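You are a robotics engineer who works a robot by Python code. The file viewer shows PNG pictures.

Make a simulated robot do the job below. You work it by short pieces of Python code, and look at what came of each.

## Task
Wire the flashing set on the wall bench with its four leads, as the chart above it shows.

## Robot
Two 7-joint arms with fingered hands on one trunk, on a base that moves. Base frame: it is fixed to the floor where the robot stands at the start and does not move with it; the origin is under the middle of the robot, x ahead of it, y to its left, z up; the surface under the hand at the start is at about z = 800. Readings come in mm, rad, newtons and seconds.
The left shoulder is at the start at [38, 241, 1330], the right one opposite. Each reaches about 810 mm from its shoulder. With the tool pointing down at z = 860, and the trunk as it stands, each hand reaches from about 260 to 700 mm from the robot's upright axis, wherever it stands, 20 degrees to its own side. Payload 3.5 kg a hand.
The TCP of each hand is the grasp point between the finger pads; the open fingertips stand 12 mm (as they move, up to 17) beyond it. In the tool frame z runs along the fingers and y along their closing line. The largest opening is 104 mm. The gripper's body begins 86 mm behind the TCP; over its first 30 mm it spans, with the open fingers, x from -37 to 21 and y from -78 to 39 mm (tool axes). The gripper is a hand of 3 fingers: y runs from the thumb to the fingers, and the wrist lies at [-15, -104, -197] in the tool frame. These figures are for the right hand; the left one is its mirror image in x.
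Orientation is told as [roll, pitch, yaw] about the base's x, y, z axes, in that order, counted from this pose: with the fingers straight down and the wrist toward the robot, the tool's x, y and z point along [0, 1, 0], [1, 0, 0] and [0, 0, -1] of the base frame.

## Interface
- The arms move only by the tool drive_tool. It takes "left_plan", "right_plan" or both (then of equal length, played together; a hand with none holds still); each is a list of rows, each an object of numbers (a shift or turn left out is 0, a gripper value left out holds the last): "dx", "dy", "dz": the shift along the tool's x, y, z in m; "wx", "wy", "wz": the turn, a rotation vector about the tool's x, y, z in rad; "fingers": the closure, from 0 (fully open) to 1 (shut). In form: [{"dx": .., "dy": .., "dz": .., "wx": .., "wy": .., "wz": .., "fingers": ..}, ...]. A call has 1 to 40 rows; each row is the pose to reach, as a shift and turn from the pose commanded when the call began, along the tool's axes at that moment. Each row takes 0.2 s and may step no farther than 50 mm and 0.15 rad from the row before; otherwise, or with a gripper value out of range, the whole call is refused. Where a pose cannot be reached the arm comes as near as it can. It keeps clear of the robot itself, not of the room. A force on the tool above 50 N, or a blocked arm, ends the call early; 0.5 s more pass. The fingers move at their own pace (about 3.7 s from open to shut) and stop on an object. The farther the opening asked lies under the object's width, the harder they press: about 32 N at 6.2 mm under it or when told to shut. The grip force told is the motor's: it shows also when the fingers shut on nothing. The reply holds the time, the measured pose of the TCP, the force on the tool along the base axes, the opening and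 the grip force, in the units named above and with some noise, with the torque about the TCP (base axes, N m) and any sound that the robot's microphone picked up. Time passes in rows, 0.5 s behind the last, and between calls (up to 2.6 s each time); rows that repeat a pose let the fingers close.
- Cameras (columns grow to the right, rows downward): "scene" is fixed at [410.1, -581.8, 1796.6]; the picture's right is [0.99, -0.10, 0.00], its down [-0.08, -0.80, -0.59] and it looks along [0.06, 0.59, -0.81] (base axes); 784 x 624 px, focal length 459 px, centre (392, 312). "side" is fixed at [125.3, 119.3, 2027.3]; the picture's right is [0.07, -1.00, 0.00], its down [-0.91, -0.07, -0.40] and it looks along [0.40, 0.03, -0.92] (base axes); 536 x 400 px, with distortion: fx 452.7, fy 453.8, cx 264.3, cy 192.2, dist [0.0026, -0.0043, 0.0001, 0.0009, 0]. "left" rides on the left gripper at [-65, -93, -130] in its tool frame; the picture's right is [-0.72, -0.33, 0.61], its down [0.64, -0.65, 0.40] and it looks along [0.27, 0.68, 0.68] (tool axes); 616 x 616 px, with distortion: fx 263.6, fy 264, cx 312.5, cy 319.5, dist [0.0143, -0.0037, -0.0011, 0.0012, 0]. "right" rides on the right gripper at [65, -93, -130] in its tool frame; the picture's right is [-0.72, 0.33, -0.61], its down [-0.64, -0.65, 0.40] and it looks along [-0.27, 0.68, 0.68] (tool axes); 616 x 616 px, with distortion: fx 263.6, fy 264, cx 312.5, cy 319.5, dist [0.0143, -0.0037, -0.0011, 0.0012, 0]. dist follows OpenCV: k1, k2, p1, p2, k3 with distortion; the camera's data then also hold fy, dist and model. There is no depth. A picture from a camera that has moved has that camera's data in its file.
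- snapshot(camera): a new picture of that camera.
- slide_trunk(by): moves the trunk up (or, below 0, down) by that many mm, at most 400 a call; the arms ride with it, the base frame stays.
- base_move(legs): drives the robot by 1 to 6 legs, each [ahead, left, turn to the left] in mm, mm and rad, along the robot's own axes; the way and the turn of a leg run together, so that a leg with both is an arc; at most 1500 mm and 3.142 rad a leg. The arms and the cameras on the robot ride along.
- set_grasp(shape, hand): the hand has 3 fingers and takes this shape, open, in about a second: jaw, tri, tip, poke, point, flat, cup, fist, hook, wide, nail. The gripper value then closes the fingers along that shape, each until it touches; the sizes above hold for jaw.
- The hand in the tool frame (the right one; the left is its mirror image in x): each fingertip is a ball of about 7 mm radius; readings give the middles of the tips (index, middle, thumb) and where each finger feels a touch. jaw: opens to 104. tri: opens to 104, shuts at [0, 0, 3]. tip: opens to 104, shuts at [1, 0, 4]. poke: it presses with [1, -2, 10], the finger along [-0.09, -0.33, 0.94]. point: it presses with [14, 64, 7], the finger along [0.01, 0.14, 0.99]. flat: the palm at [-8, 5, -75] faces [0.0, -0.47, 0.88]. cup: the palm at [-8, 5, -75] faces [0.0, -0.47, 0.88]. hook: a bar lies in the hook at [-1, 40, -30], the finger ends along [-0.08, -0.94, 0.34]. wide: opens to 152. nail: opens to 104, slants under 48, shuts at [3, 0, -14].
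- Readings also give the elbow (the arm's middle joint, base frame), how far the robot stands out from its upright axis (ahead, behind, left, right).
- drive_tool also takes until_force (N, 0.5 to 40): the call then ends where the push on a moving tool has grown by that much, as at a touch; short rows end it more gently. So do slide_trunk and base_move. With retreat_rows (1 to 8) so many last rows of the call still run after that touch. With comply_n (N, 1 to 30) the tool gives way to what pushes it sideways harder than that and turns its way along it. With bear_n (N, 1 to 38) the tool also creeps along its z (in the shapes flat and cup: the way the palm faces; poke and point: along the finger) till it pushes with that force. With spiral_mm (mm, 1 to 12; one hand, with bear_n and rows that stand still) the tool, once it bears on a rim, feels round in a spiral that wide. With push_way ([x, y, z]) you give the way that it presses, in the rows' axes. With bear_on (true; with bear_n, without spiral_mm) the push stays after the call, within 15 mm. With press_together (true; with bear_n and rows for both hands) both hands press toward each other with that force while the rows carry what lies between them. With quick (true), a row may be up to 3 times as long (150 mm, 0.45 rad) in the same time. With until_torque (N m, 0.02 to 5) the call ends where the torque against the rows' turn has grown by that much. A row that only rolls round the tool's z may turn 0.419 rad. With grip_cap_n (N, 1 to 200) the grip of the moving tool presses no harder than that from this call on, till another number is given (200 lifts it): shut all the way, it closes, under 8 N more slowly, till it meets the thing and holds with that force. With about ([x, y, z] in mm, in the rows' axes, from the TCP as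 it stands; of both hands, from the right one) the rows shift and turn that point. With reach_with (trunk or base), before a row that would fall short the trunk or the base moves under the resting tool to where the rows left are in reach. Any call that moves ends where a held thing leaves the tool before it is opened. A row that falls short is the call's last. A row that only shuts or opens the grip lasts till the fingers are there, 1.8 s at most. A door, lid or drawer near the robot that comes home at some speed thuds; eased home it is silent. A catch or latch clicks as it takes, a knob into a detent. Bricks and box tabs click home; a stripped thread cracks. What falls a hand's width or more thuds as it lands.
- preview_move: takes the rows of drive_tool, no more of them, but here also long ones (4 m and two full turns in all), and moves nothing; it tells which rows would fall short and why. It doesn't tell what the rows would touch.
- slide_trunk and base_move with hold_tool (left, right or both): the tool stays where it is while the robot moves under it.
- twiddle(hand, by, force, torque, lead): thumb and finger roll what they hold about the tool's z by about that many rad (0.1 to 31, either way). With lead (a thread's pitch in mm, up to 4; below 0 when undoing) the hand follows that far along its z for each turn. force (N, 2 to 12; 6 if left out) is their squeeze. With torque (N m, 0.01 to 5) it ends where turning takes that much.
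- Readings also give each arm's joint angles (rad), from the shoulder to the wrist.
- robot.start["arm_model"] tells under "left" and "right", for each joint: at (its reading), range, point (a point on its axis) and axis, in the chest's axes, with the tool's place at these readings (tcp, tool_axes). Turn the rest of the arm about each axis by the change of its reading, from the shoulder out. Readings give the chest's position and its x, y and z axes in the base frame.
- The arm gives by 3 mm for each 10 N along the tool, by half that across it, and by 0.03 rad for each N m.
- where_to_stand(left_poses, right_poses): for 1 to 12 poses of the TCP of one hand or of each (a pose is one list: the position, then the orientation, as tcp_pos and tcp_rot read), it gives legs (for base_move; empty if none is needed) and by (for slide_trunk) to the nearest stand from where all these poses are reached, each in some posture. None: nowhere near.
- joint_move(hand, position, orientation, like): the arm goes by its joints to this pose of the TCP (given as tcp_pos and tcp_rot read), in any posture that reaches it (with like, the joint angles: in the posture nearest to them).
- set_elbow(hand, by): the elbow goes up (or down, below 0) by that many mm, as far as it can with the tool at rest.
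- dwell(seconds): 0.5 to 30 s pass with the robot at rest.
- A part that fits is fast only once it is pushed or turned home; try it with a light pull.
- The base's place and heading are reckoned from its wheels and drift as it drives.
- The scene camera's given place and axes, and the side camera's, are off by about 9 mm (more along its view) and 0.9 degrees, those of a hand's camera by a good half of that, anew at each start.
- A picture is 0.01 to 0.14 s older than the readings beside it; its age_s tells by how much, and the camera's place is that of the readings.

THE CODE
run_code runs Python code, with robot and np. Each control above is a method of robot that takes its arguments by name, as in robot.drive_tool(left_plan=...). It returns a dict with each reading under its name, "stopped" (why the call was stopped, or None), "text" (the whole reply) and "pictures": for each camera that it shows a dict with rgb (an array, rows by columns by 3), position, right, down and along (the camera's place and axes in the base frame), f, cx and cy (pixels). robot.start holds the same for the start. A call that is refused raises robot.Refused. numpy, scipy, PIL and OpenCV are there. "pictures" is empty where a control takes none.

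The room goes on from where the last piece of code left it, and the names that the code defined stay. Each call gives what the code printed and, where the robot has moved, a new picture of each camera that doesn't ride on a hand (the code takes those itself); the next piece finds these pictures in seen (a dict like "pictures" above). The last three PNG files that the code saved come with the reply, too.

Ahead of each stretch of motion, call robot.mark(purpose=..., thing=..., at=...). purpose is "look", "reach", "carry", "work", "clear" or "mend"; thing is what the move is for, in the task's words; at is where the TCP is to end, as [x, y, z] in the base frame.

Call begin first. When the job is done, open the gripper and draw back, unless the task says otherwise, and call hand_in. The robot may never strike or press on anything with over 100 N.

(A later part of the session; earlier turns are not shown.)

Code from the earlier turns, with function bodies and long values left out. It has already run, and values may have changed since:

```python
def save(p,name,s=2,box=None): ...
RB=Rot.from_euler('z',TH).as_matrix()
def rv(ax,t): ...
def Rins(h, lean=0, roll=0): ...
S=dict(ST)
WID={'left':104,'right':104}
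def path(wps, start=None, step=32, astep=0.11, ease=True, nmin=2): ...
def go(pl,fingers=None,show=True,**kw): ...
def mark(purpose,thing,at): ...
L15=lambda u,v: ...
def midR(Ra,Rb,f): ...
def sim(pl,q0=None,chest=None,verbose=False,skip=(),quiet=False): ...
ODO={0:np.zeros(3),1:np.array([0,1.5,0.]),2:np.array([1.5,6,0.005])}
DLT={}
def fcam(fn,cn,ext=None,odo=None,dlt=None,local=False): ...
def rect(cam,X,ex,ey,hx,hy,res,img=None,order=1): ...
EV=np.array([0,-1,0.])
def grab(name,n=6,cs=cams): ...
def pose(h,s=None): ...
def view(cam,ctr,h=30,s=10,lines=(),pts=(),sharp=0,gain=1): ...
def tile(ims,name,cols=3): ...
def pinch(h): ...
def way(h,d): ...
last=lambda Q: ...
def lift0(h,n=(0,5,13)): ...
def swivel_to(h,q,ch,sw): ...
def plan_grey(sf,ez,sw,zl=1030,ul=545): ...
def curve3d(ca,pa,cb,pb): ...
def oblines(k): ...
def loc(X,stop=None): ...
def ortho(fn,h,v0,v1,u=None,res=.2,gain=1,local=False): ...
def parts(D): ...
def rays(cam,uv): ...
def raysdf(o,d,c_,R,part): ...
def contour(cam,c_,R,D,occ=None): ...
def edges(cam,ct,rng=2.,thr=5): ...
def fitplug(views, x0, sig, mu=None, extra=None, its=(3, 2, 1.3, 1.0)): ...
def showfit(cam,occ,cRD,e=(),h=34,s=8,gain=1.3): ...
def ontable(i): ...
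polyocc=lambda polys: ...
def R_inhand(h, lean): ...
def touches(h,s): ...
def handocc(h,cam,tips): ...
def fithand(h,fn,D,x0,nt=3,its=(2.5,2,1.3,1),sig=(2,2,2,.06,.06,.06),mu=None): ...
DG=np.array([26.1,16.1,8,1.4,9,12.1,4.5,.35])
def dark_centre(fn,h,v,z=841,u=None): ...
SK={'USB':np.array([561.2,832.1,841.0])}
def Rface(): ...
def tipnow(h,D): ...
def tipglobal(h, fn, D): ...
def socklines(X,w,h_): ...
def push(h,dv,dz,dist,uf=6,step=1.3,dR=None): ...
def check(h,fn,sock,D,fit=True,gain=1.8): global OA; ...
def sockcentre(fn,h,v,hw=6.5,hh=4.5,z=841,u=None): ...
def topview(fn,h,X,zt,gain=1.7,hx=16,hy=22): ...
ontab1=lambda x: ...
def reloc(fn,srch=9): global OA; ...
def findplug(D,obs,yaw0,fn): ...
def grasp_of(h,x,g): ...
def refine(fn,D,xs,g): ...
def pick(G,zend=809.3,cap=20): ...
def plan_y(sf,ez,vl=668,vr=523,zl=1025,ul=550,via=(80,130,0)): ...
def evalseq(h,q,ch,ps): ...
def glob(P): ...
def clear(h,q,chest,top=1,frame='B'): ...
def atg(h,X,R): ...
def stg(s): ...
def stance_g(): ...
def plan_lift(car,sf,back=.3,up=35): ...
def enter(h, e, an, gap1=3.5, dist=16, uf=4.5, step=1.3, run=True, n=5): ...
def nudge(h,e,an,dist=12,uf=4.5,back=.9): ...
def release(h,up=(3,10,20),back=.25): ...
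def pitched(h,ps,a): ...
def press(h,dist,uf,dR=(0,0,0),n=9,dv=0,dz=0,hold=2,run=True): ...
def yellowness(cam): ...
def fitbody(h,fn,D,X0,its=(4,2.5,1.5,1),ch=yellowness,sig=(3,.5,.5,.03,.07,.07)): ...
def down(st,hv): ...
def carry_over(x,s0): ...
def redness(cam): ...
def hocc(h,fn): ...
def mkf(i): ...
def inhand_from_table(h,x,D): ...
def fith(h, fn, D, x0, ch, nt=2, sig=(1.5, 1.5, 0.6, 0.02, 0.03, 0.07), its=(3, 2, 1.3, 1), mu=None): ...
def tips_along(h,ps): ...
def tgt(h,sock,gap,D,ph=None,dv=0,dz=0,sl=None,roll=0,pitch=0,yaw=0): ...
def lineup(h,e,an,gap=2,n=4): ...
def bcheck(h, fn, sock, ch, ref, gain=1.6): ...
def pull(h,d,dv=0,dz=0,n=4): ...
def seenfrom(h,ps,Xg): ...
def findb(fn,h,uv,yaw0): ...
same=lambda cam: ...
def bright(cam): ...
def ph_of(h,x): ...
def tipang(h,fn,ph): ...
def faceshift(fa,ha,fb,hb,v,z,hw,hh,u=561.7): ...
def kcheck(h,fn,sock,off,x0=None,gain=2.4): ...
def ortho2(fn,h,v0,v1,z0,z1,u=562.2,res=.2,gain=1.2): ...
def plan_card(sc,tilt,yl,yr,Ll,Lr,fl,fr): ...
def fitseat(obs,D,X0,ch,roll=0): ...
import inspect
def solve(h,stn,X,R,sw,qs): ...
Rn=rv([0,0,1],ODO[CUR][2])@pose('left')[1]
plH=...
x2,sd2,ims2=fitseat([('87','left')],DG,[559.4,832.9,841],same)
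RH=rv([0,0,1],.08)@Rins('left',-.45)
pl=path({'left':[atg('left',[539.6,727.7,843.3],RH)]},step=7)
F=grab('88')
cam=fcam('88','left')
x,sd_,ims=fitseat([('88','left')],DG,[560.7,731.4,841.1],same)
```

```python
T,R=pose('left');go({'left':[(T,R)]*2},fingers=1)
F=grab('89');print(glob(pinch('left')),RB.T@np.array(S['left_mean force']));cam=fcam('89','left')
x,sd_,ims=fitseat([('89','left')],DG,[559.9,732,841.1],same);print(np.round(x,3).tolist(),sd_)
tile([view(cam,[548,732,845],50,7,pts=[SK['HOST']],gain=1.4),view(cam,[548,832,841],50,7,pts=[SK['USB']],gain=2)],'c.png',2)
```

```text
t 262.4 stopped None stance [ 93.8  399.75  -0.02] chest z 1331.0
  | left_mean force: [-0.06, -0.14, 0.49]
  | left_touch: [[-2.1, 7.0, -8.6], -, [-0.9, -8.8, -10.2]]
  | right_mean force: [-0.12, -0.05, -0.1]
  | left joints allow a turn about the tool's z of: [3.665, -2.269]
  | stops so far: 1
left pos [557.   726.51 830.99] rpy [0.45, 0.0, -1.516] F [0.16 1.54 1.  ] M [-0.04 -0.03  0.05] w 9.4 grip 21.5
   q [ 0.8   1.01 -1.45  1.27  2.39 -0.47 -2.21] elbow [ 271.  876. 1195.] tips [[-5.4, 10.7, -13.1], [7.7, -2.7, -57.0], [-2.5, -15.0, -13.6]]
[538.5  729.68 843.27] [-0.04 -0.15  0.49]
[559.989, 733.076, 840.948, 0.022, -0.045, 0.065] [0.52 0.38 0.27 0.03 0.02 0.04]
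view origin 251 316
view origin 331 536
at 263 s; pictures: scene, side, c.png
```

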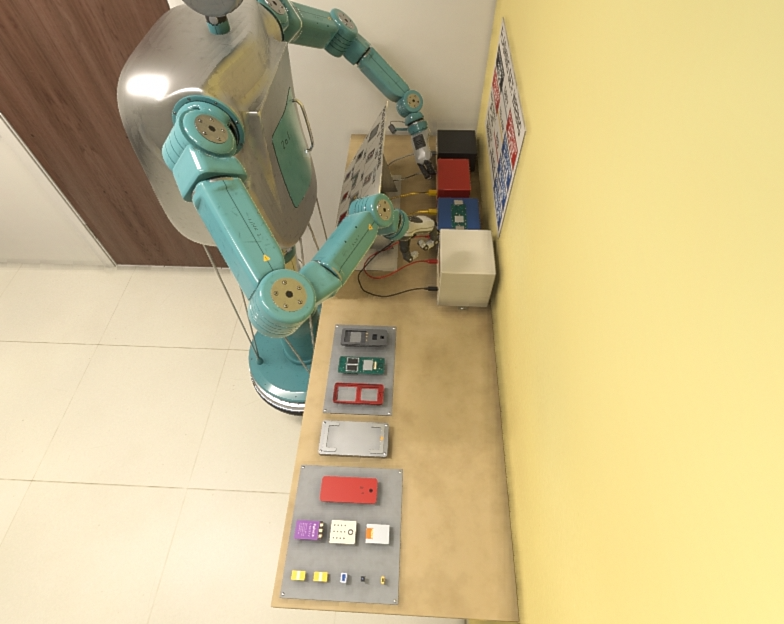

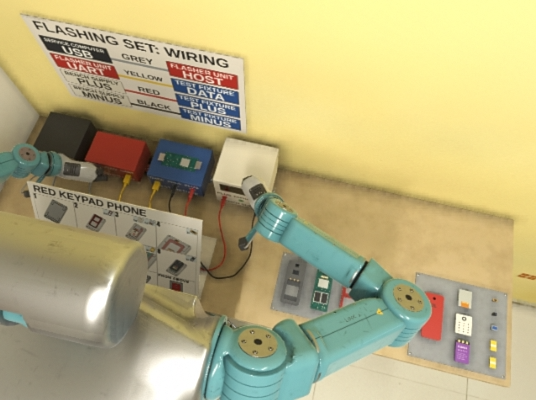

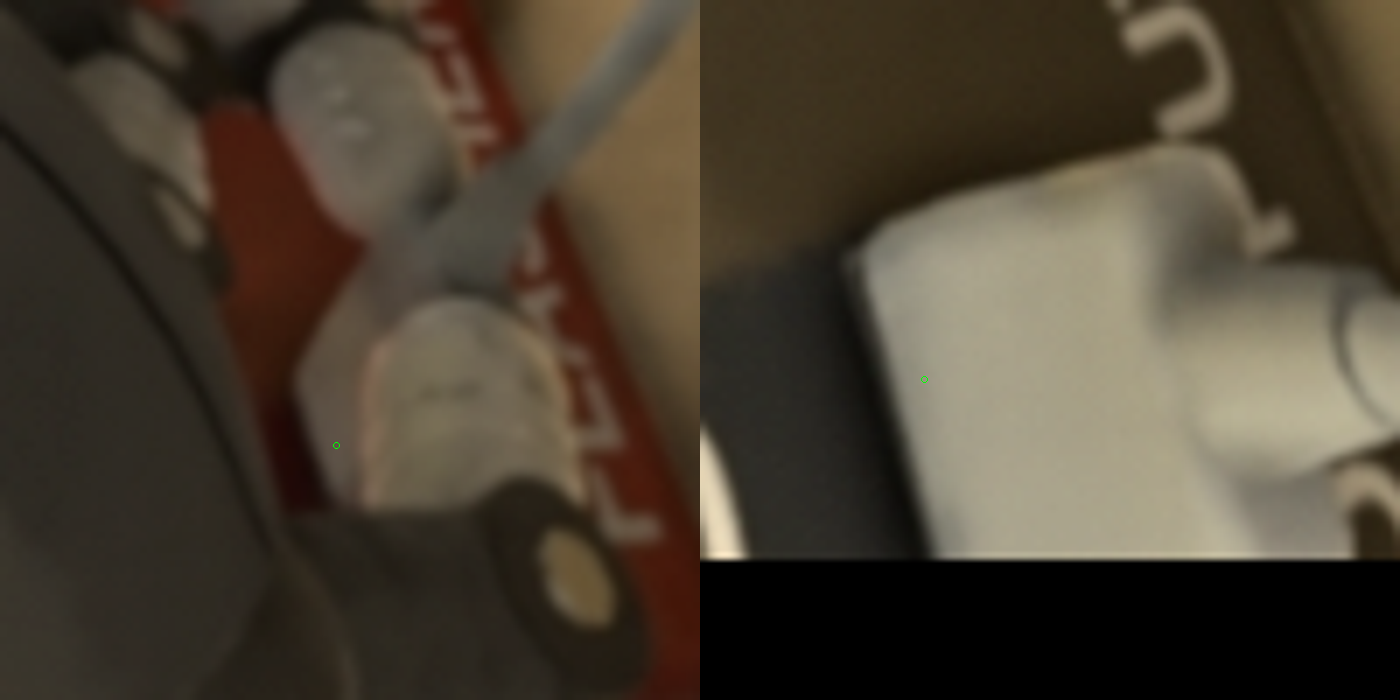

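```python
mark('work','grey lead plug in the flasher HOST socket',pose('left')[0]+[4,1,0])
press('left',10,14,dR=(0,0,-3.5),dv=2.0,dz=.3,hold=3)
print(RB.T@np.array(S['left_mean force']))
F=grab('90');print(glob(pinch('left')));cam=fcam('90','left')
x,sd_,ims=fitseat([('90','left')],DG,[560.9,732.5,841.1],same);print(np.round(x,3).tolist(),sd_)
tile([view(fcam('89','left'),[561,732,841],40,8,pts=[SK['HOST']],gain=1.8),view(cam,[561,732,841],40,8,pts=[SK['HOST']],gain=1.8)],'c.png',2)
```

```text
left 12 rows, unreached 0 margin (0.47, 5, 0) dq 0.02 end q [ 0.79  0.97 -1.39  1.18  2.37 -0.59 -2.26] elbow [ 279.  867. 1189.] [(0.1, 'red', 'mid', 8), (18.0, 'blk', 'thumb', 8), (36.2, 'table', 'ttip', 0), (42.3, 'card', 'fore', 0)]
arm-arm 429
t 265.1 stopped None stance [ 93.8  399.75  -0.02] chest z 1330.5
  | left_mean force: [-11.99, 3.33, 1.73]
  | left_touch: [[-1.9, 7.1, -9.0], -, [-1.3, -9.0, -9.6]]
  | right_mean force: [-0.39, 0.03, 0.31]
  | left joints allow a turn about the tool's z of: [3.491, -2.443]
  | stops so far: 1
left pos [558.91 726.02 830.44] rpy [0.446, -0.005, -1.581] F [-13.13   1.02   0.4 ] M [-0.04 -0.11 -0.02] w 9.4 grip 21.7
   q [ 0.79  0.98 -1.42  1.2   2.4  -0.57 -2.27] elbow [ 276.  870. 1192.] tips [[-5.4, 10.7, -13.1], [7.8, -3.3, -58.3], [-4.2, -14.8, -14.9]]
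no snap [ 1.95  0.13 -0.51] F [-13.13   1.02   0.4 ]
[-12.37   1.38   1.73]
[540.44 729.85 842.76]
[560.313, 732.88, 840.956, -0.052, -0.007, -0.039] [0.49 0.41 0.27 0.04 0.03 0.04]
view origin 259 338
view origin 260 338
at 265 s; pictures: scene, side, c.png
```

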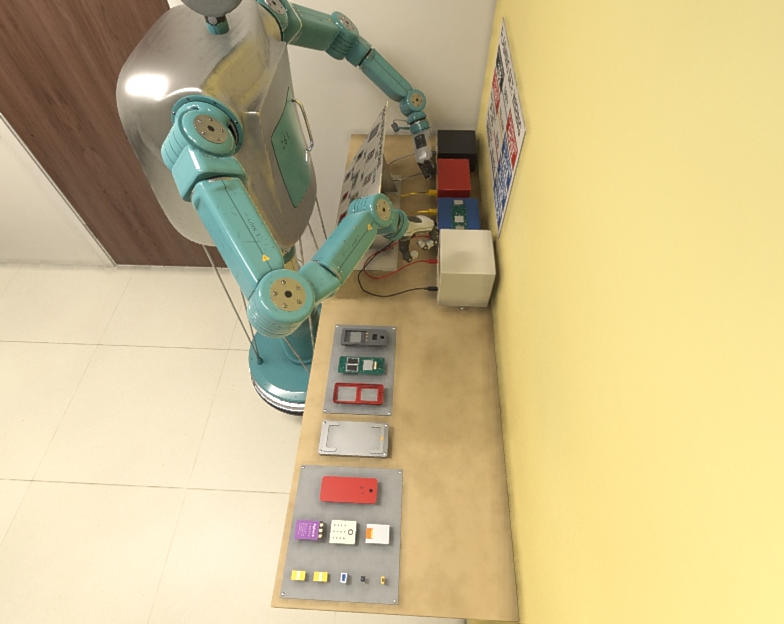

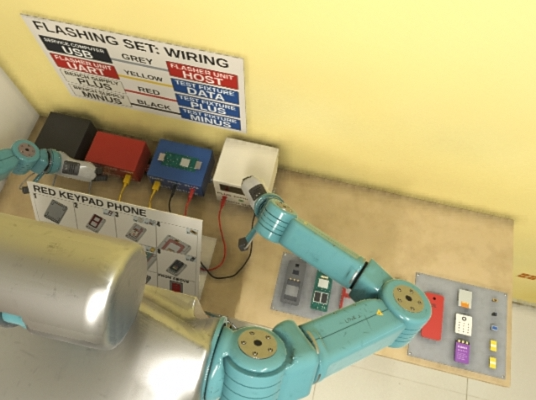

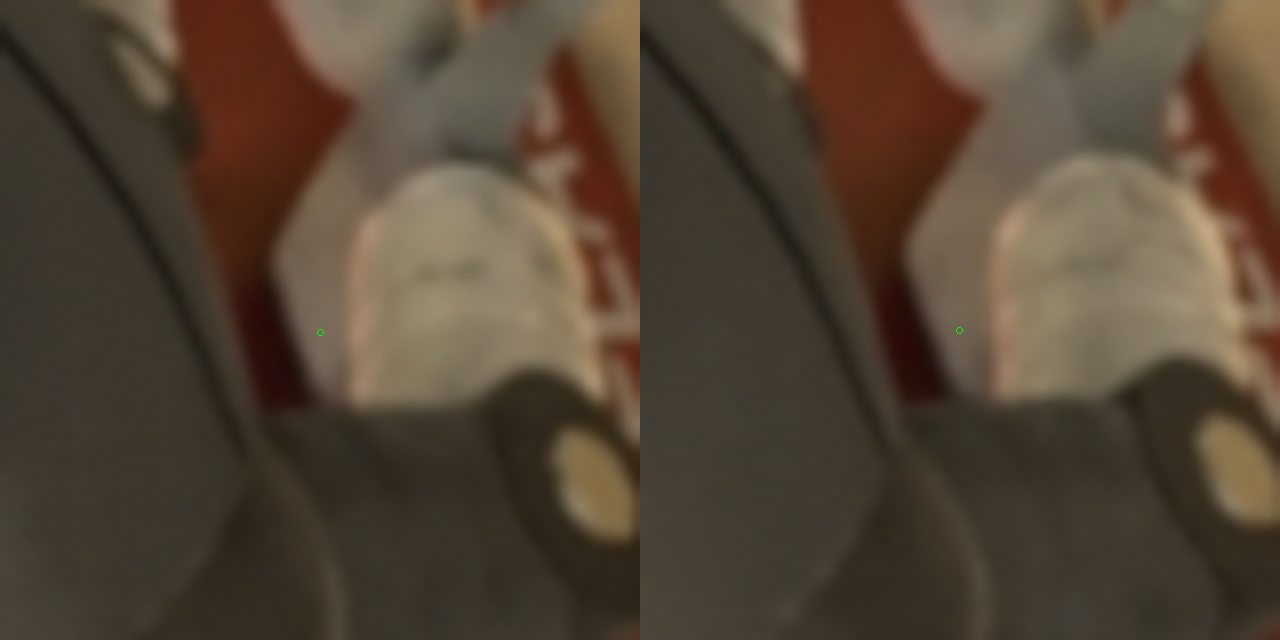

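```python
ims=[]
for fn in ('88','89','90'):
    cam=fcam(fn,'left');im=rect(cam,[561.3,715,832],EV,np.array([0,0,1.]),45,30,.15,order=3).astype(float)
    ims.append(np.clip(im*2,0,255).astype(np.uint8))
tile(ims,'a.png',1)
tile([topview(fn,'left',[561.3,732.5,841],845,gain=2) for fn in ('88','89','90')],'b.png',3)
```

```text
at 265 s; pictures: a.png, b.png
```

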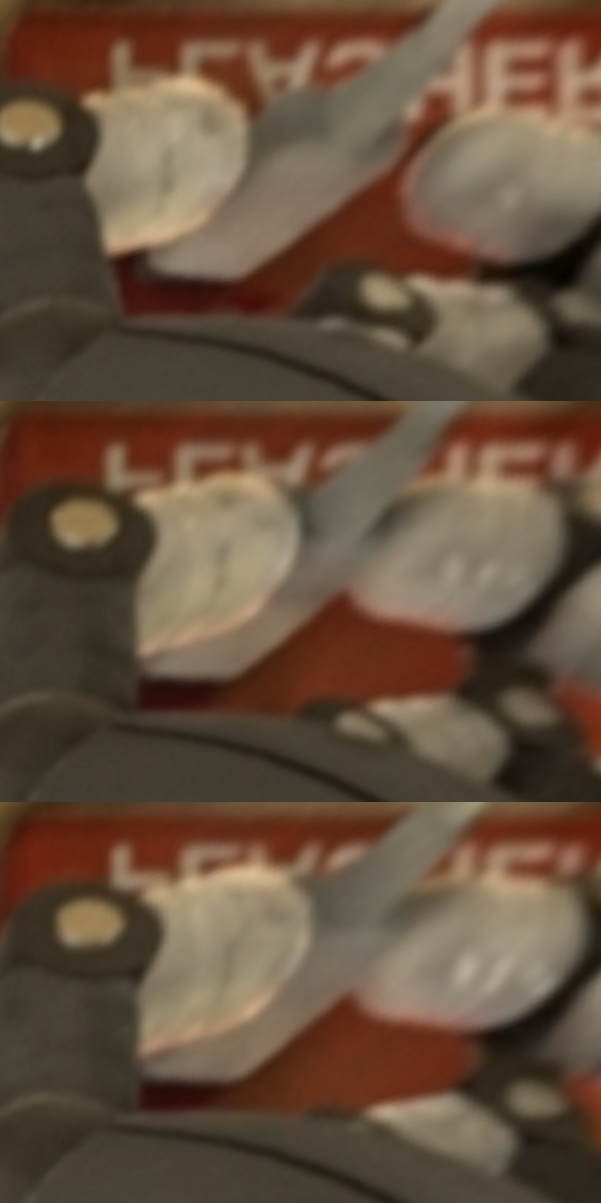

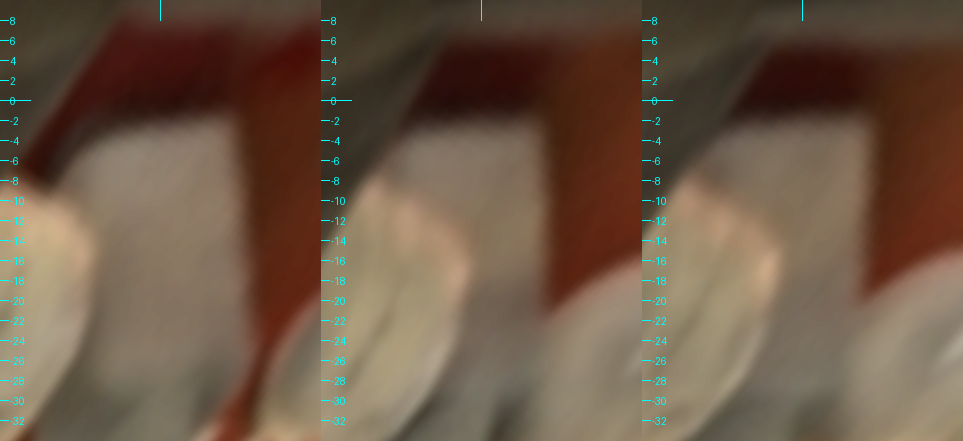

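```python
press('left',3.5,5,n=4,dv=.5,dz=.6,hold=3)
print(RB.T@np.array(S['left_mean force']))
F=grab('91');print(glob(pinch('left')));cam=fcam('91','left')
x,sd_,ims=fitseat([('91','left')],DG,[560.9,732.5,841.1],same);print(np.round(x,3).tolist(),sd_)
tile([topview(fn,'left',[561.3,732.5,841],845,gain=2) for fn in ('89','90','91')],'b.png',3)
```

```text
left 7 rows, unreached 0 margin (0.47, 5, 0) dq 0.01 end q [ 0.79  0.97 -1.4   1.19  2.37 -0.59 -2.26] elbow [ 276.  869. 1189.] [(4.5, 'red', 'mid', 3), (21.9, 'blk', 'thumb', 3), (35.7, 'table', 'ttip', 0), (46.6, 'card', 'fore', 0)]
arm-arm 429
t 266.7 stopped None stance [ 93.8  399.75  -0.02] chest z 1330.5
  | left_mean force: [-14.33, 3.85, 2.0]
  | left_touch: [[-1.2, 5.8, -9.0], -, [-3.0, -9.7, -9.6]]
  | right_mean force: [-0.27, 0.22, -0.03]
  | left joints allow a turn about the tool's z of: [3.491, -2.443]
  | stops so far: 1
left pos [561.79 727.2  830.81] rpy [0.445, -0.005, -1.581] F [-14.87   1.75   2.3 ] M [-0.04 -0.13 -0.04] w 9.6 grip 22.1
   q [ 0.8   0.97 -1.42  1.19  2.4  -0.58 -2.27] elbow [ 282.  868. 1189.] tips [[-5.4, 10.7, -13.1], [7.8, -3.3, -58.3], [-4.7, -15.0, -14.7]]
no snap [2.89 1.18 0.38] F [-14.87   1.75   2.3 ]
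[-14.76   1.52   2.  ]
[543.3  731.1  843.14]
[561.399, 733.428, 840.986, -0.002, -0.029, -0.01] [0.47 0.45 0.27 0.03 0.02 0.03]
at 267 s; pictures: scene, side, b.png
```

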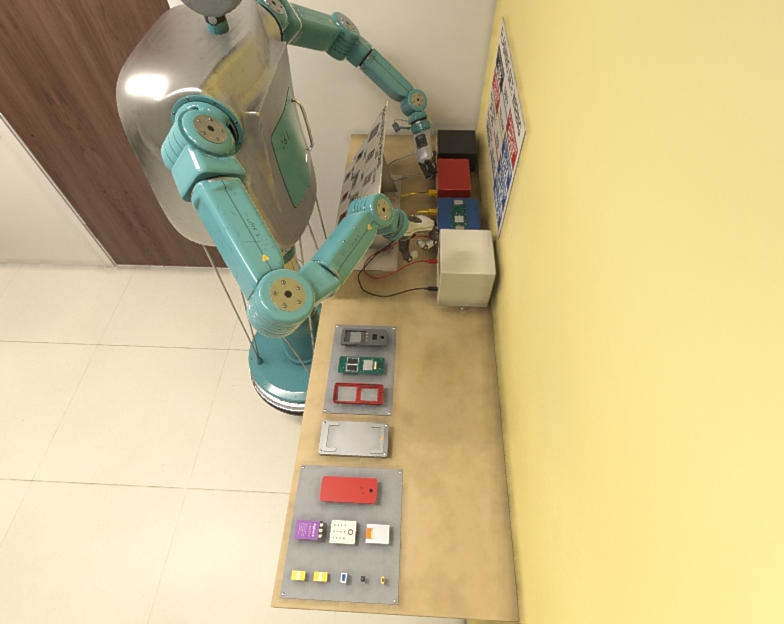

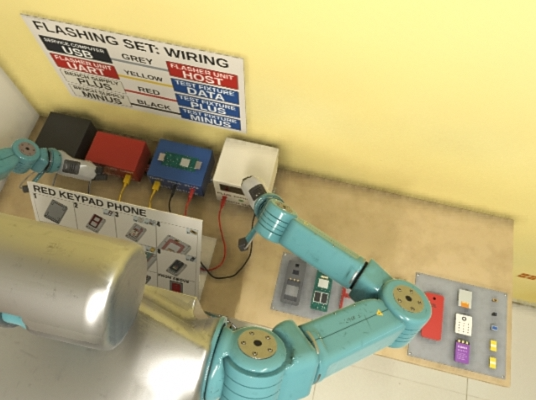

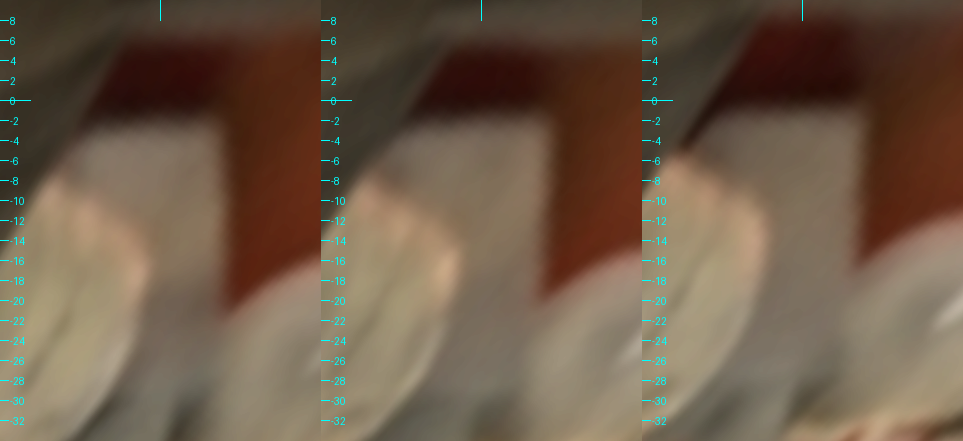

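```python
odo_keep={k:v.copy() for k,v in ODO.items()}
for fn in ('87','88','89','90','91'): reloc(fn,6)
for fn in ('87','88','89','90','91'):
    x,sd_,ims=fitseat([(fn,'left')],DG,[560.6,732.5,841.1],same);print(fn,np.round(x,2).tolist(),DLT.get((fn,'left')))
x2,sd2,ims2=fitseat([('87','left')],DG,[559.4,832.5,841],same);print(x2.round(3),sd2)
tile([topview(fn,'left',[561.3,732.5,841],845,gain=2) for fn in ('88','89','90','91')],'b.png',4)
ims=[]
for fn in ('88','90','91'):
    cam=fcam(fn,'left');im=rect(cam,[561.3,715,832],EV,np.array([0,0,-1.]),45,30,.15,order=3).astype(float)
    im=np.clip(im*2,0,255).astype(np.uint8);im[::50,:,1]=160;im[:,::50,1]=160;ims.append(im)
tile(ims,'a.png',1)
```

```text
odo [ 2.73  2.53 24.06] {'left': 7, 'right': 35}
odo [ 2.72  2.45 24.16] {'left': 5, 'right': 34}
odo [ 2.7   2.36 24.26] {'left': 6, 'right': 35}
odo [ 2.66  2.29 24.36] {'left': 5, 'right': 36}
odo [ 2.65  2.23 24.4 ] {'left': 3, 'right': 36}
87 [559.67, 732.71, 841.06, -0.05, -0.01, 0.1] [-0.09  1.01 -0.74 -0.    0.   -0.  ]
88 [559.22, 732.47, 841.01, -0.02, -0.03, 0.12] [ 0.02  0.32  0.07 -0.   -0.   -0.  ]
89 [559.24, 732.7, 840.96, 0.02, -0.04, 0.07] [-0.06 -0.46 -0.   -0.    0.   -0.  ]
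90 [559.84, 733.16, 840.93, -0.05, -0.02, -0.03] [ 0.12  0.28 -0.06 -0.    0.    0.  ]
91 [560.65, 733.12, 841.03, -0.01, -0.02, -0.01] [-0.2  -0.46  0.08 -0.    0.   -0.  ]
[558.53 832.41 840.78   0.05   0.02  -0.  ] [0.37 0.08 0.26 0.01 0.01 0.01]
at 267 s; pictures: b.png, a.png
```

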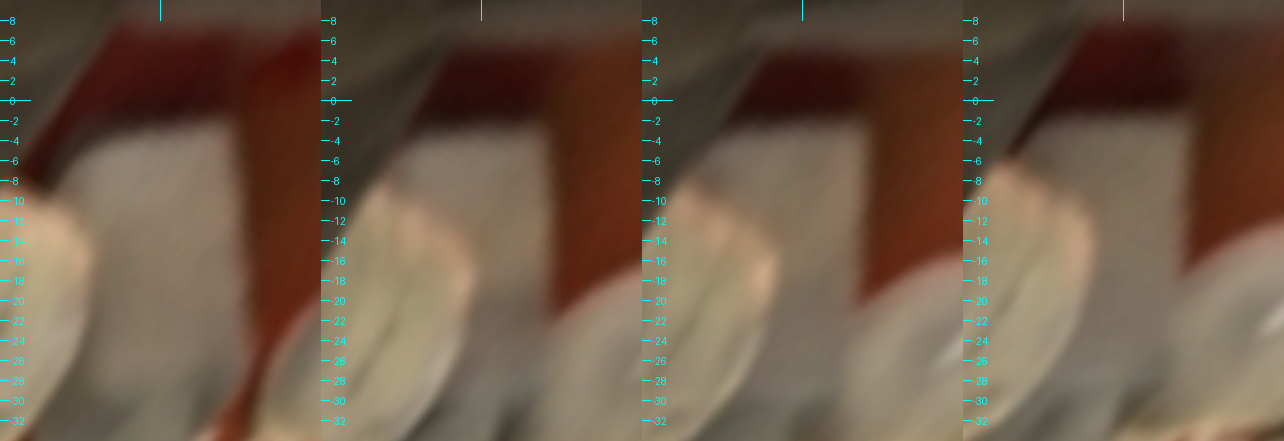

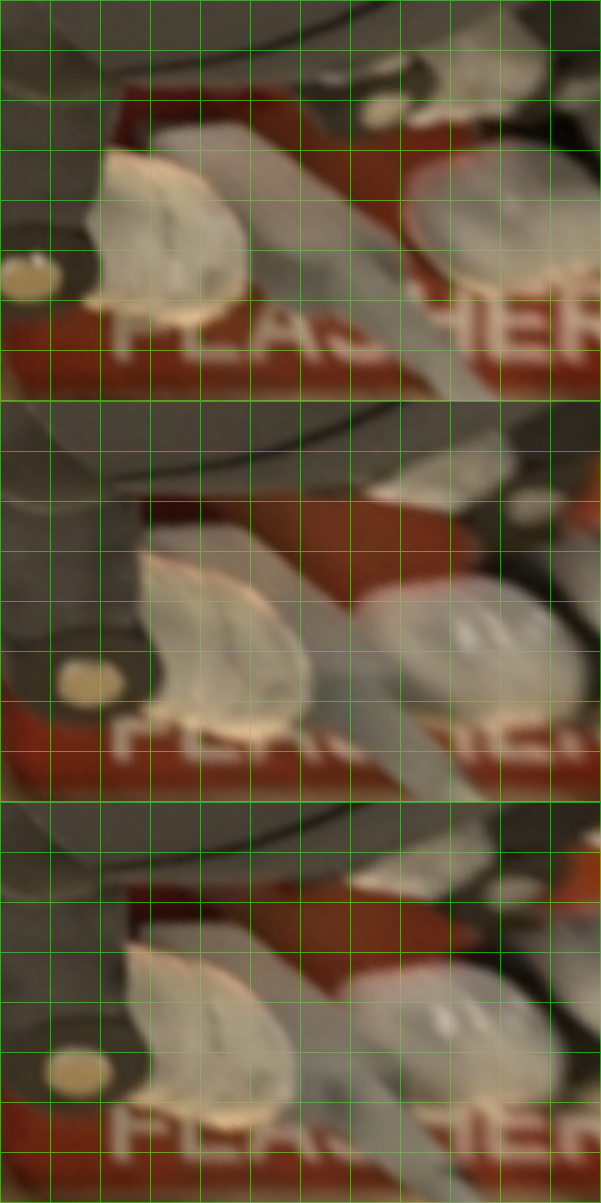

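```python
pull('left',11,dv=-1.2,dz=-.2)
F=grab('92');print(glob(pinch('left')))
x,sd_,ims=fitseat([('92','left')],DG,[560.9,732.5,841.1],same);print(np.round(x,3).tolist(),sd_)
tile([topview(fn,'left',[561.3,732.5,841],845,gain=2) for fn in ('89','91','92')],'b.png',3)
RU=rv([0,0,1],.04)@Rins('left',-.45,.06)
print('wrist',atg('left',[538,830.5,868],RU)[0]+atg('left',[538,830.5,868],RU)[1]@[15,-104,-197])
WID['left']=25
r0={'left':release('left',up=(3,10,20),back=.3)}
p1=path({'left':[atg('left',[532,770,882],midR(Rins('left',-.45),RU,.5)),atg('left',[536,830.5,866],RU)]},start=last(r0),step=18)
plU={'left':r0['left']+p1['left']};Q=sim(plU,verbose=True)
```

```text
t 268.0 stopped None stance [ 93.8  399.75  -0.03] chest z 1330.7
  | left_mean force: [2.59, 1.18, -0.37]
  | left_touch: [[0.0, 5.6, -9.3], -, [-0.9, -10.0, -10.2]]
  | right_mean force: [-0.16, -0.17, 0.12]
  | left joints allow a turn about the tool's z of: [3.491, -2.269]
  | stops so far: 1
left pos [559.98 725.4  831.39] rpy [0.451, -0.003, -1.574] F [ 1.57  2.18 -0.1 ] M [-0.02  0.01  0.01] w 9.2 grip 21.7
   q [ 0.82  0.99 -1.47  1.22  2.44 -0.54 -2.29] elbow [ 280.  872. 1199.] tips [[-3.4, 11.0, -13.7], [8.2, -1.9, -58.1], [-2.8, -15.3, -13.8]]
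moved [-1.8  -1.8   0.58] F [ 2.37  1.58 -0.37]
[541.18 728.8  843.66]
[560.68, 732.425, 841.119, -0.019, 0.014, 0.011] [0.49 0.39 0.27 0.03 0.02 0.03]
wrist [ 485.64  919.74 1045.56]
left 0 True [ 0.81  0.99 -1.46  1.22  2.43 -0.55 -2.29] (6.9, 'red', 'mid')
left 1 True [ 0.81  0.99 -1.45  1.22  2.42 -0.55 -2.28] (6.9, 'red', 'mid')
left 2 True [ 0.8   0.99 -1.44  1.22  2.41 -0.55 -2.28] (6.9, 'red', 'mid')
left 3 True [ 0.8   1.   -1.44  1.24  2.4  -0.55 -2.26] (8.3, 'red', 'mid')
left 4 True [ 0.81  1.02 -1.44  1.28  2.38 -0.54 -2.23] (10.4, 'red', 'mid')
left 5 True [ 0.83  1.06 -1.46  1.33  2.36 -0.53 -2.2 ] (13.6, 'red', 'mid')
left 6 True [ 0.84  1.07 -1.46  1.34  2.36 -0.53 -2.2 ] (15.0, 'red', 'mid')
left 7 True [ 0.85  1.1  -1.46  1.35  2.36 -0.55 -2.19] (18.7, 'red', 'mid')
left 8 True [ 0.86  1.12 -1.45  1.34  2.36 -0.58 -2.2 ] (21.7, 'red', 'tip')
left 9 True [ 0.85  1.13 -1.44  1.32  2.37 -0.61 -2.23] (22.3, 'red', 'tip')
left 10 True [ 0.84  1.14 -1.42  1.28  2.39 -0.64 -2.26] (23.0, 'blk', 'ttip')
left 11 True [ 0.82  1.13 -1.4   1.23  2.4  -0.67 -2.3 ] (21.9, 'blk', 'mid')
left 12 True [ 0.81  1.11 -1.37  1.15  2.42 -0.71 -2.34] (18.0, 'blk', 'mid')
left 13 True [ 0.79  1.09 -1.35  1.09  2.43 -0.74 -2.37] (14.5, 'blk', 'mid')
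left 14 True [ 0.78  1.08 -1.33  1.06  2.43 -0.76 -2.39] (13.1, 'blk', 'mid')
left 15 rows, unreached 0 margin (0.43, 5, 13) dq 0.07 end q [ 0.78  1.08 -1.33  1.06  2.43 -0.76 -2.39] elbow [ 261.  889. 1210.] [(6.9, 'red', 'mid', 0), (13.1, 'blk', 'mid', 14), (27.1, 'lwall', 'wrist', 14), (36.5, 'table', 'ttip', 0)]
arm-arm 416
at 268 s; pictures: scene, side, b.png
```

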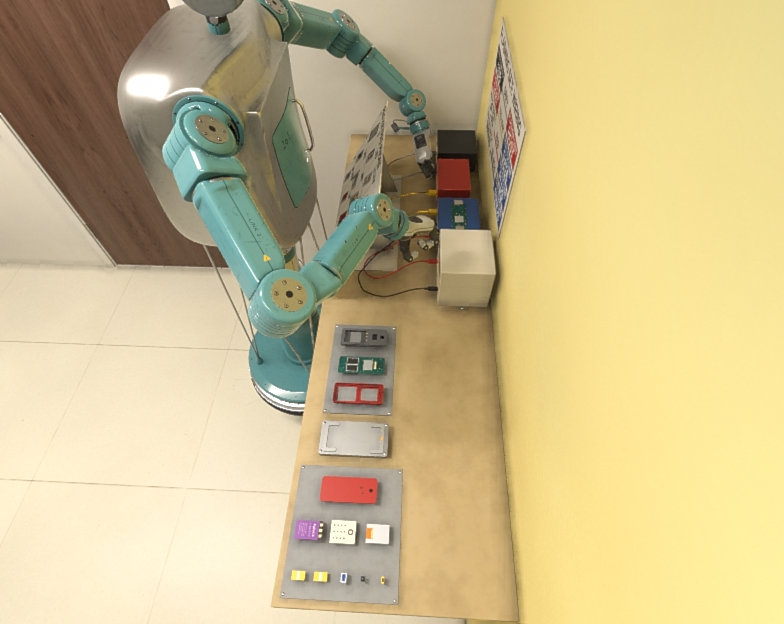

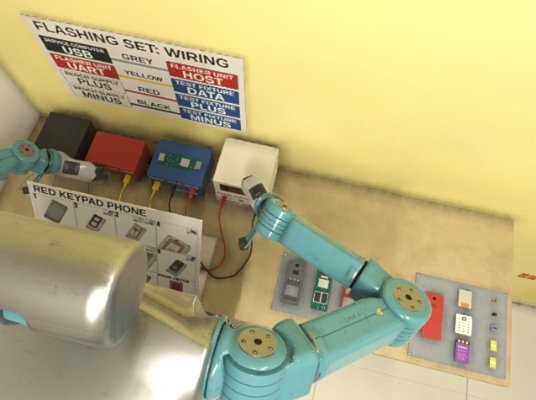

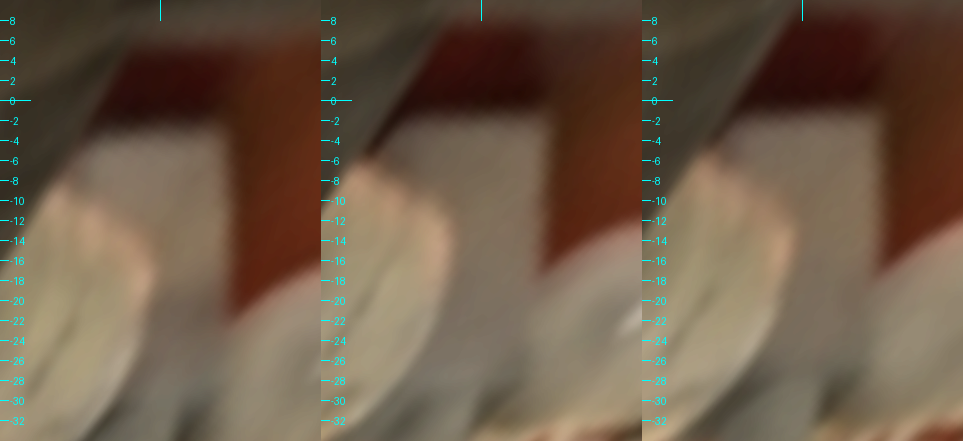

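```python
plU={'left':[(p+[1.0,.7,0],R) for p,R in plU['left']]}
mark('reach','grey lead plug in the computer USB socket',atg('left',[539,831,843],RU)[0])
go(plU,fingers=.75)
F=grab('93');print(glob(pinch('left')));cam=fcam('93','left')
save(F['left']['rgb'],'a.png',2)
x2,sd2,ims2=fitseat([('93','left')],DG,[559.4,832.4,841],same);print(np.round(x2,3).tolist(),sd2)
x,sd_,ims=fitseat([('93','left')],DG,[560.7,732.5,841.1],same);print(np.round(x,3).tolist(),sd_)
tile(ims+ims2,'b.png',2)
tile([view(cam,[548,732,841],50,7,pts=[SK['HOST']],gain=1.4),view(cam,[548,832,845],50,7,pts=[SK['USB']],gain=2)],'c.png',2)
```

```text
t 272.0 stopped None stance [ 93.8  399.75  -0.02] chest z 1331.0
  | left joints allow a turn about the tool's z of: [3.316, -6.283]
  | stops so far: 1
left pos [557.98 831.03 855.26] rpy [0.449, 0.061, -1.557] F [0.68 1.43 0.  ] M [-0.01  0.01  0.03] w 26.6 grip 0.1
   q [ 0.83  1.08 -1.41  1.04  2.48 -0.76 -2.42] elbow [ 266.  885. 1215.] tips [[-2.2, 20.6, -14.8], [8.8, -4.2, -46.9], [-3.2, -20.6, -15.6]]
[536.67 833.41 867.53]
[559.367, 833.083, 840.936, 0.01, 0.004, -0.024] [0.54 0.28 0.28 0.03 0.02 0.02]
[561.211, 732.554, 841.123, -0.002, -0.012, 0.026] [0.45 0.6  0.27 0.03 0.03 0.05]
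view origin 239 226
view origin 279 312
at 272 s; pictures: scene, side, a.png, b.png, c.png
```

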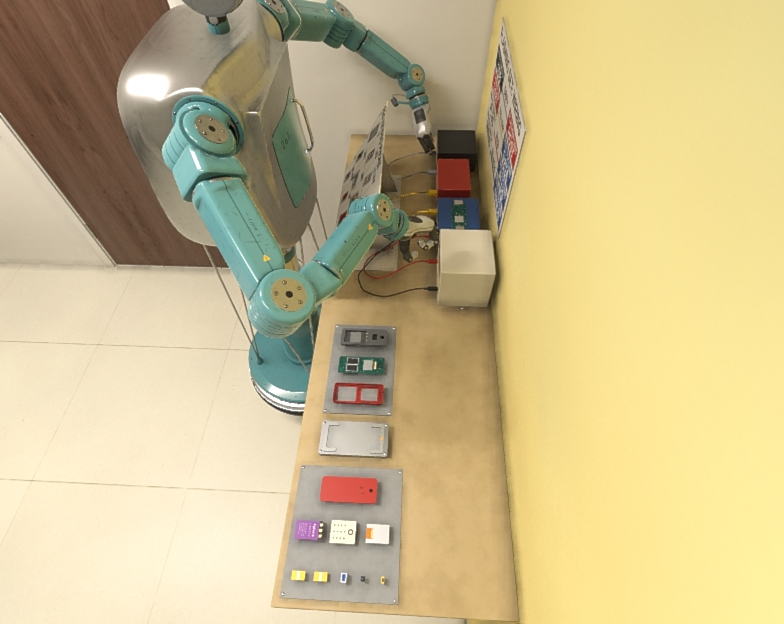

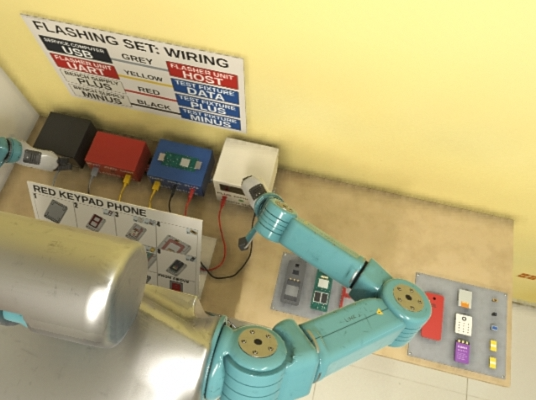

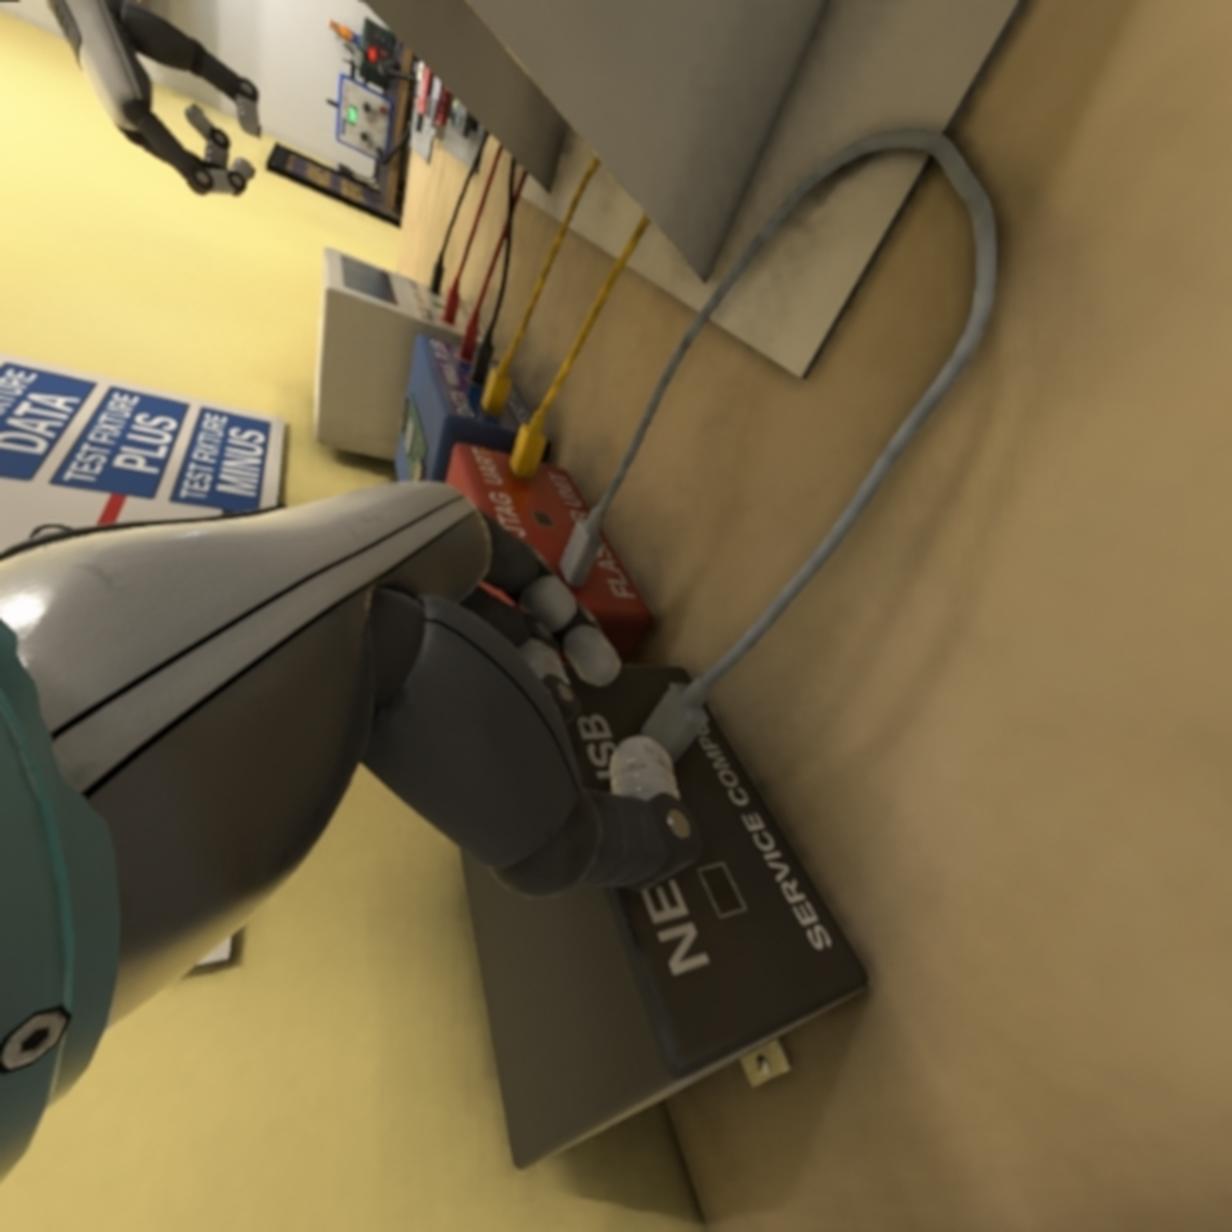

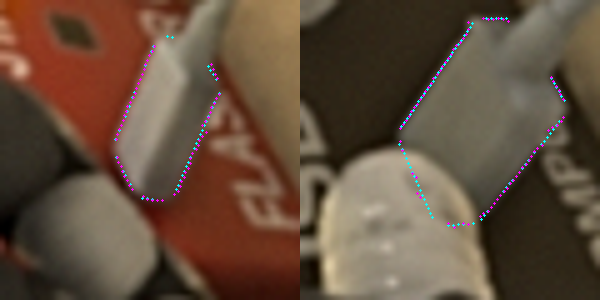

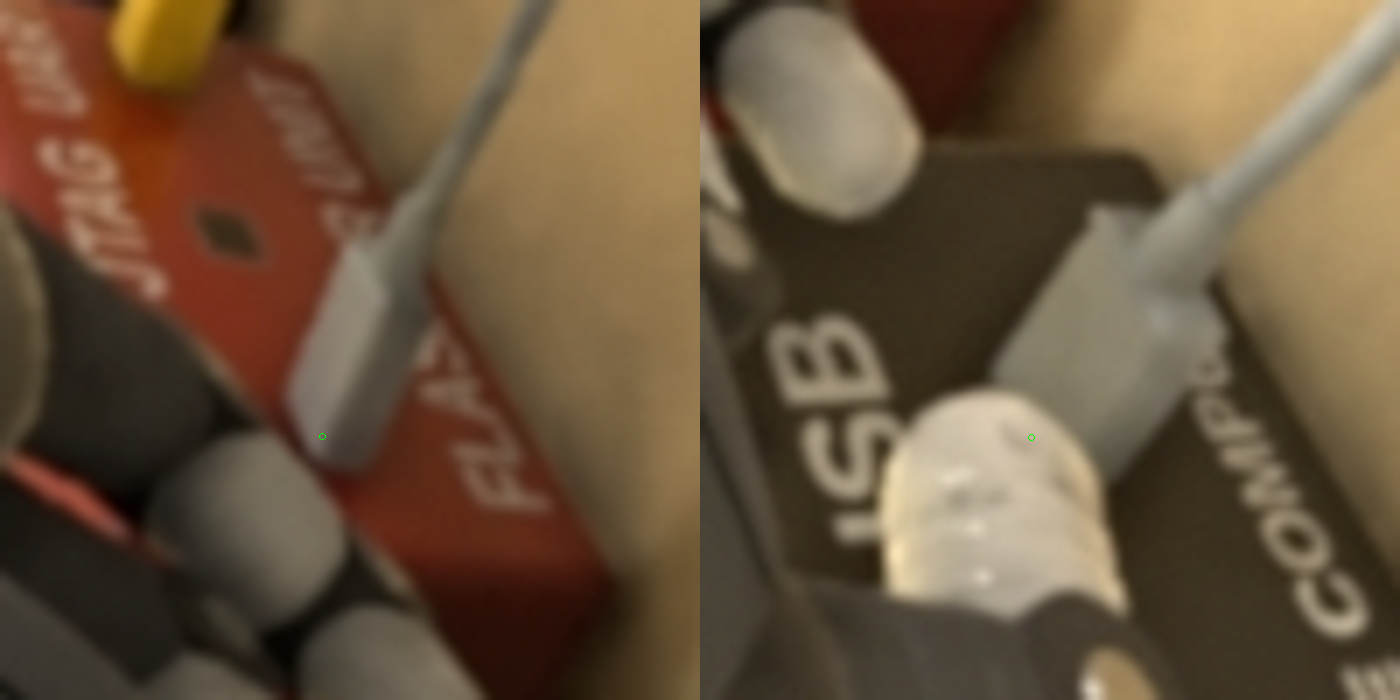

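```python
RU=rv([0,0,1],.025)@Rins('left',-.45,.05)
pl=path({'left':[atg('left',[538.8,832.0,843.2],RU)]},step=7);sim(pl)
go(pl,until_force=6)
F=grab('94');print(glob(pinch('left')));cam=fcam('94','left')
x,sd_,ims=fitseat([('94','left')],DG,[559.4,833,841],same);print(np.round(x,3).tolist(),sd_)
tile([view(cam,[548,832,845],50,7,pts=[SK['USB']],gain=2)],'c.png',1)
```

```text
left 6 rows, unreached 0 margin (0.39, 5, 0) dq 0.04 end q [ 0.73  0.98 -1.26  0.89  2.43 -0.83 -2.48] elbow [ 271.  871. 1189.] [(9.7, 'blk', 'mid', 5), (22.8, 'lwall', 'wrist', 5), (32.9, 'red', 'fing', 5), (35.1, 'table', 'tip', 5)]
arm-arm 467
t 273.7 stopped None stance [ 93.8  399.75  -0.02] chest z 1331.0
  | left joints allow a turn about the tool's z of: [3.316, -2.967]
  | stops so far: 1
left pos [559.25 827.41 830.76] rpy [0.45, 0.05, -1.567] F [ 0.39 -0.54  0.1 ] M [-0.01 -0.02  0.  ] w 26.6 grip 0.0
   q [ 0.74  0.99 -1.29  0.91  2.46 -0.81 -2.48] elbow [ 269.  874. 1193.] tips [[-2.2, 20.6, -14.8], [8.8, -4.2, -46.9], [-3.2, -20.6, -15.6]]
[538.   830.04 843.03]
[558.4, 832.595, 841.039, 0.054, -0.013, -0.016] [0.47 0.35 0.27 0.02 0.02 0.02]
view origin 250 317
at 274 s; pictures: scene, side, c.png
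```

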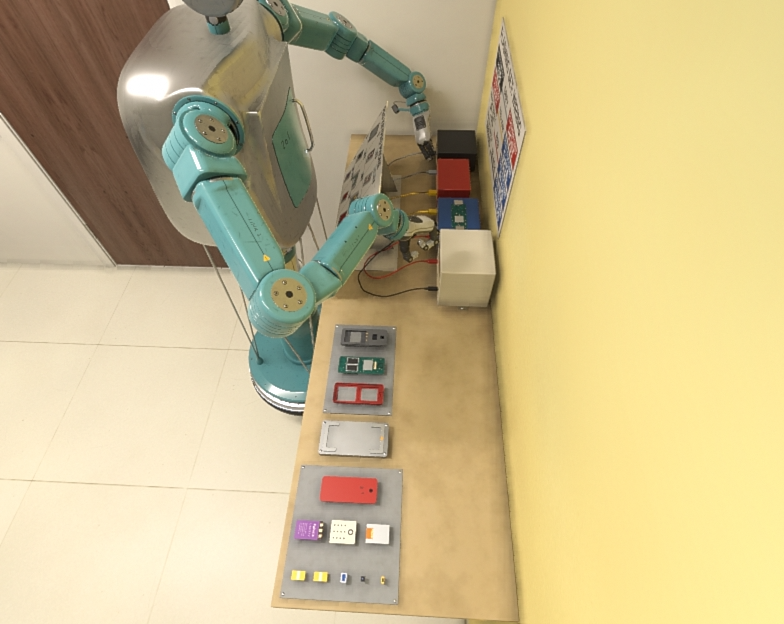

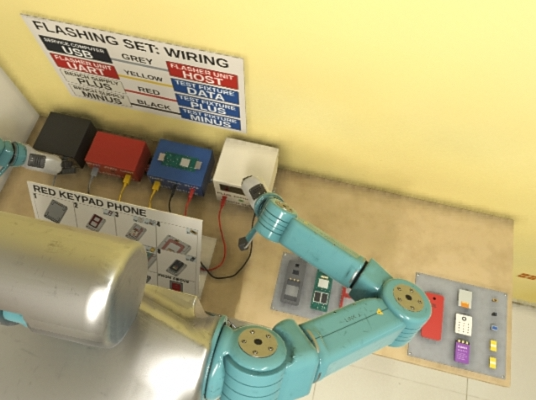

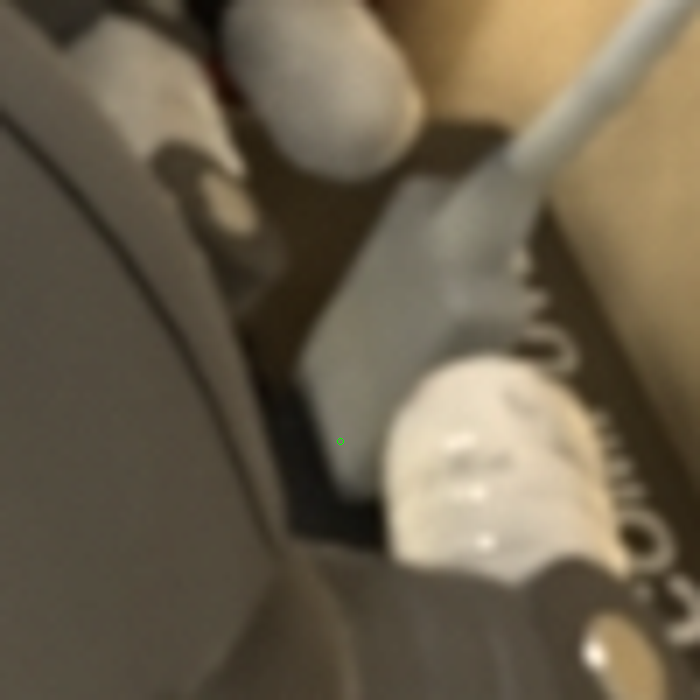

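```python
T,R=pose('left');go({'left':[(T+[0,1.2,0],R)]*2},fingers=1)
F=grab('95');print(glob(pinch('left')),RB.T@np.array(S['left_mean force']));cam=fcam('95','left')
x,sd_,ims=fitseat([('95','left')],DG,[559,833,841],same);print(np.round(x,3).tolist(),sd_)
tile([view(cam,[548,832,845],50,7,pts=[SK['USB']],gain=2)],'c.png',1)
```

```text
t 274.6 stopped None stance [ 93.8  399.75  -0.02] chest z 1331.0
  | left_touch: [[-3.5, 7.3, -12.6], -, [-2.6, -9.0, -14.9]]
  | left joints allow a turn about the tool's z of: [3.316, -2.967]
  | stops so far: 1
left pos [559.11 829.09 830.59] rpy [0.45, 0.05, -1.568] F [0.32 0.56 0.  ] M [-0.01 -0.01 -0.02] w 12.7 grip 11.7
   q [ 0.74  0.99 -1.29  0.9   2.46 -0.82 -2.48] elbow [ 271.  873. 1191.] tips [[-2.7, 13.0, -12.8], [8.8, -4.2, -46.9], [-2.8, -16.1, -14.5]]
[537.81 831.73 842.85] [ 2.37  1.58 -0.37]
[559.81, 832.608, 841.065, 0.046, 0.006, -0.054] [0.49 0.36 0.27 0.03 0.03 0.03]
view origin 249 315
at 275 s; pictures: scene, side, c.png
```

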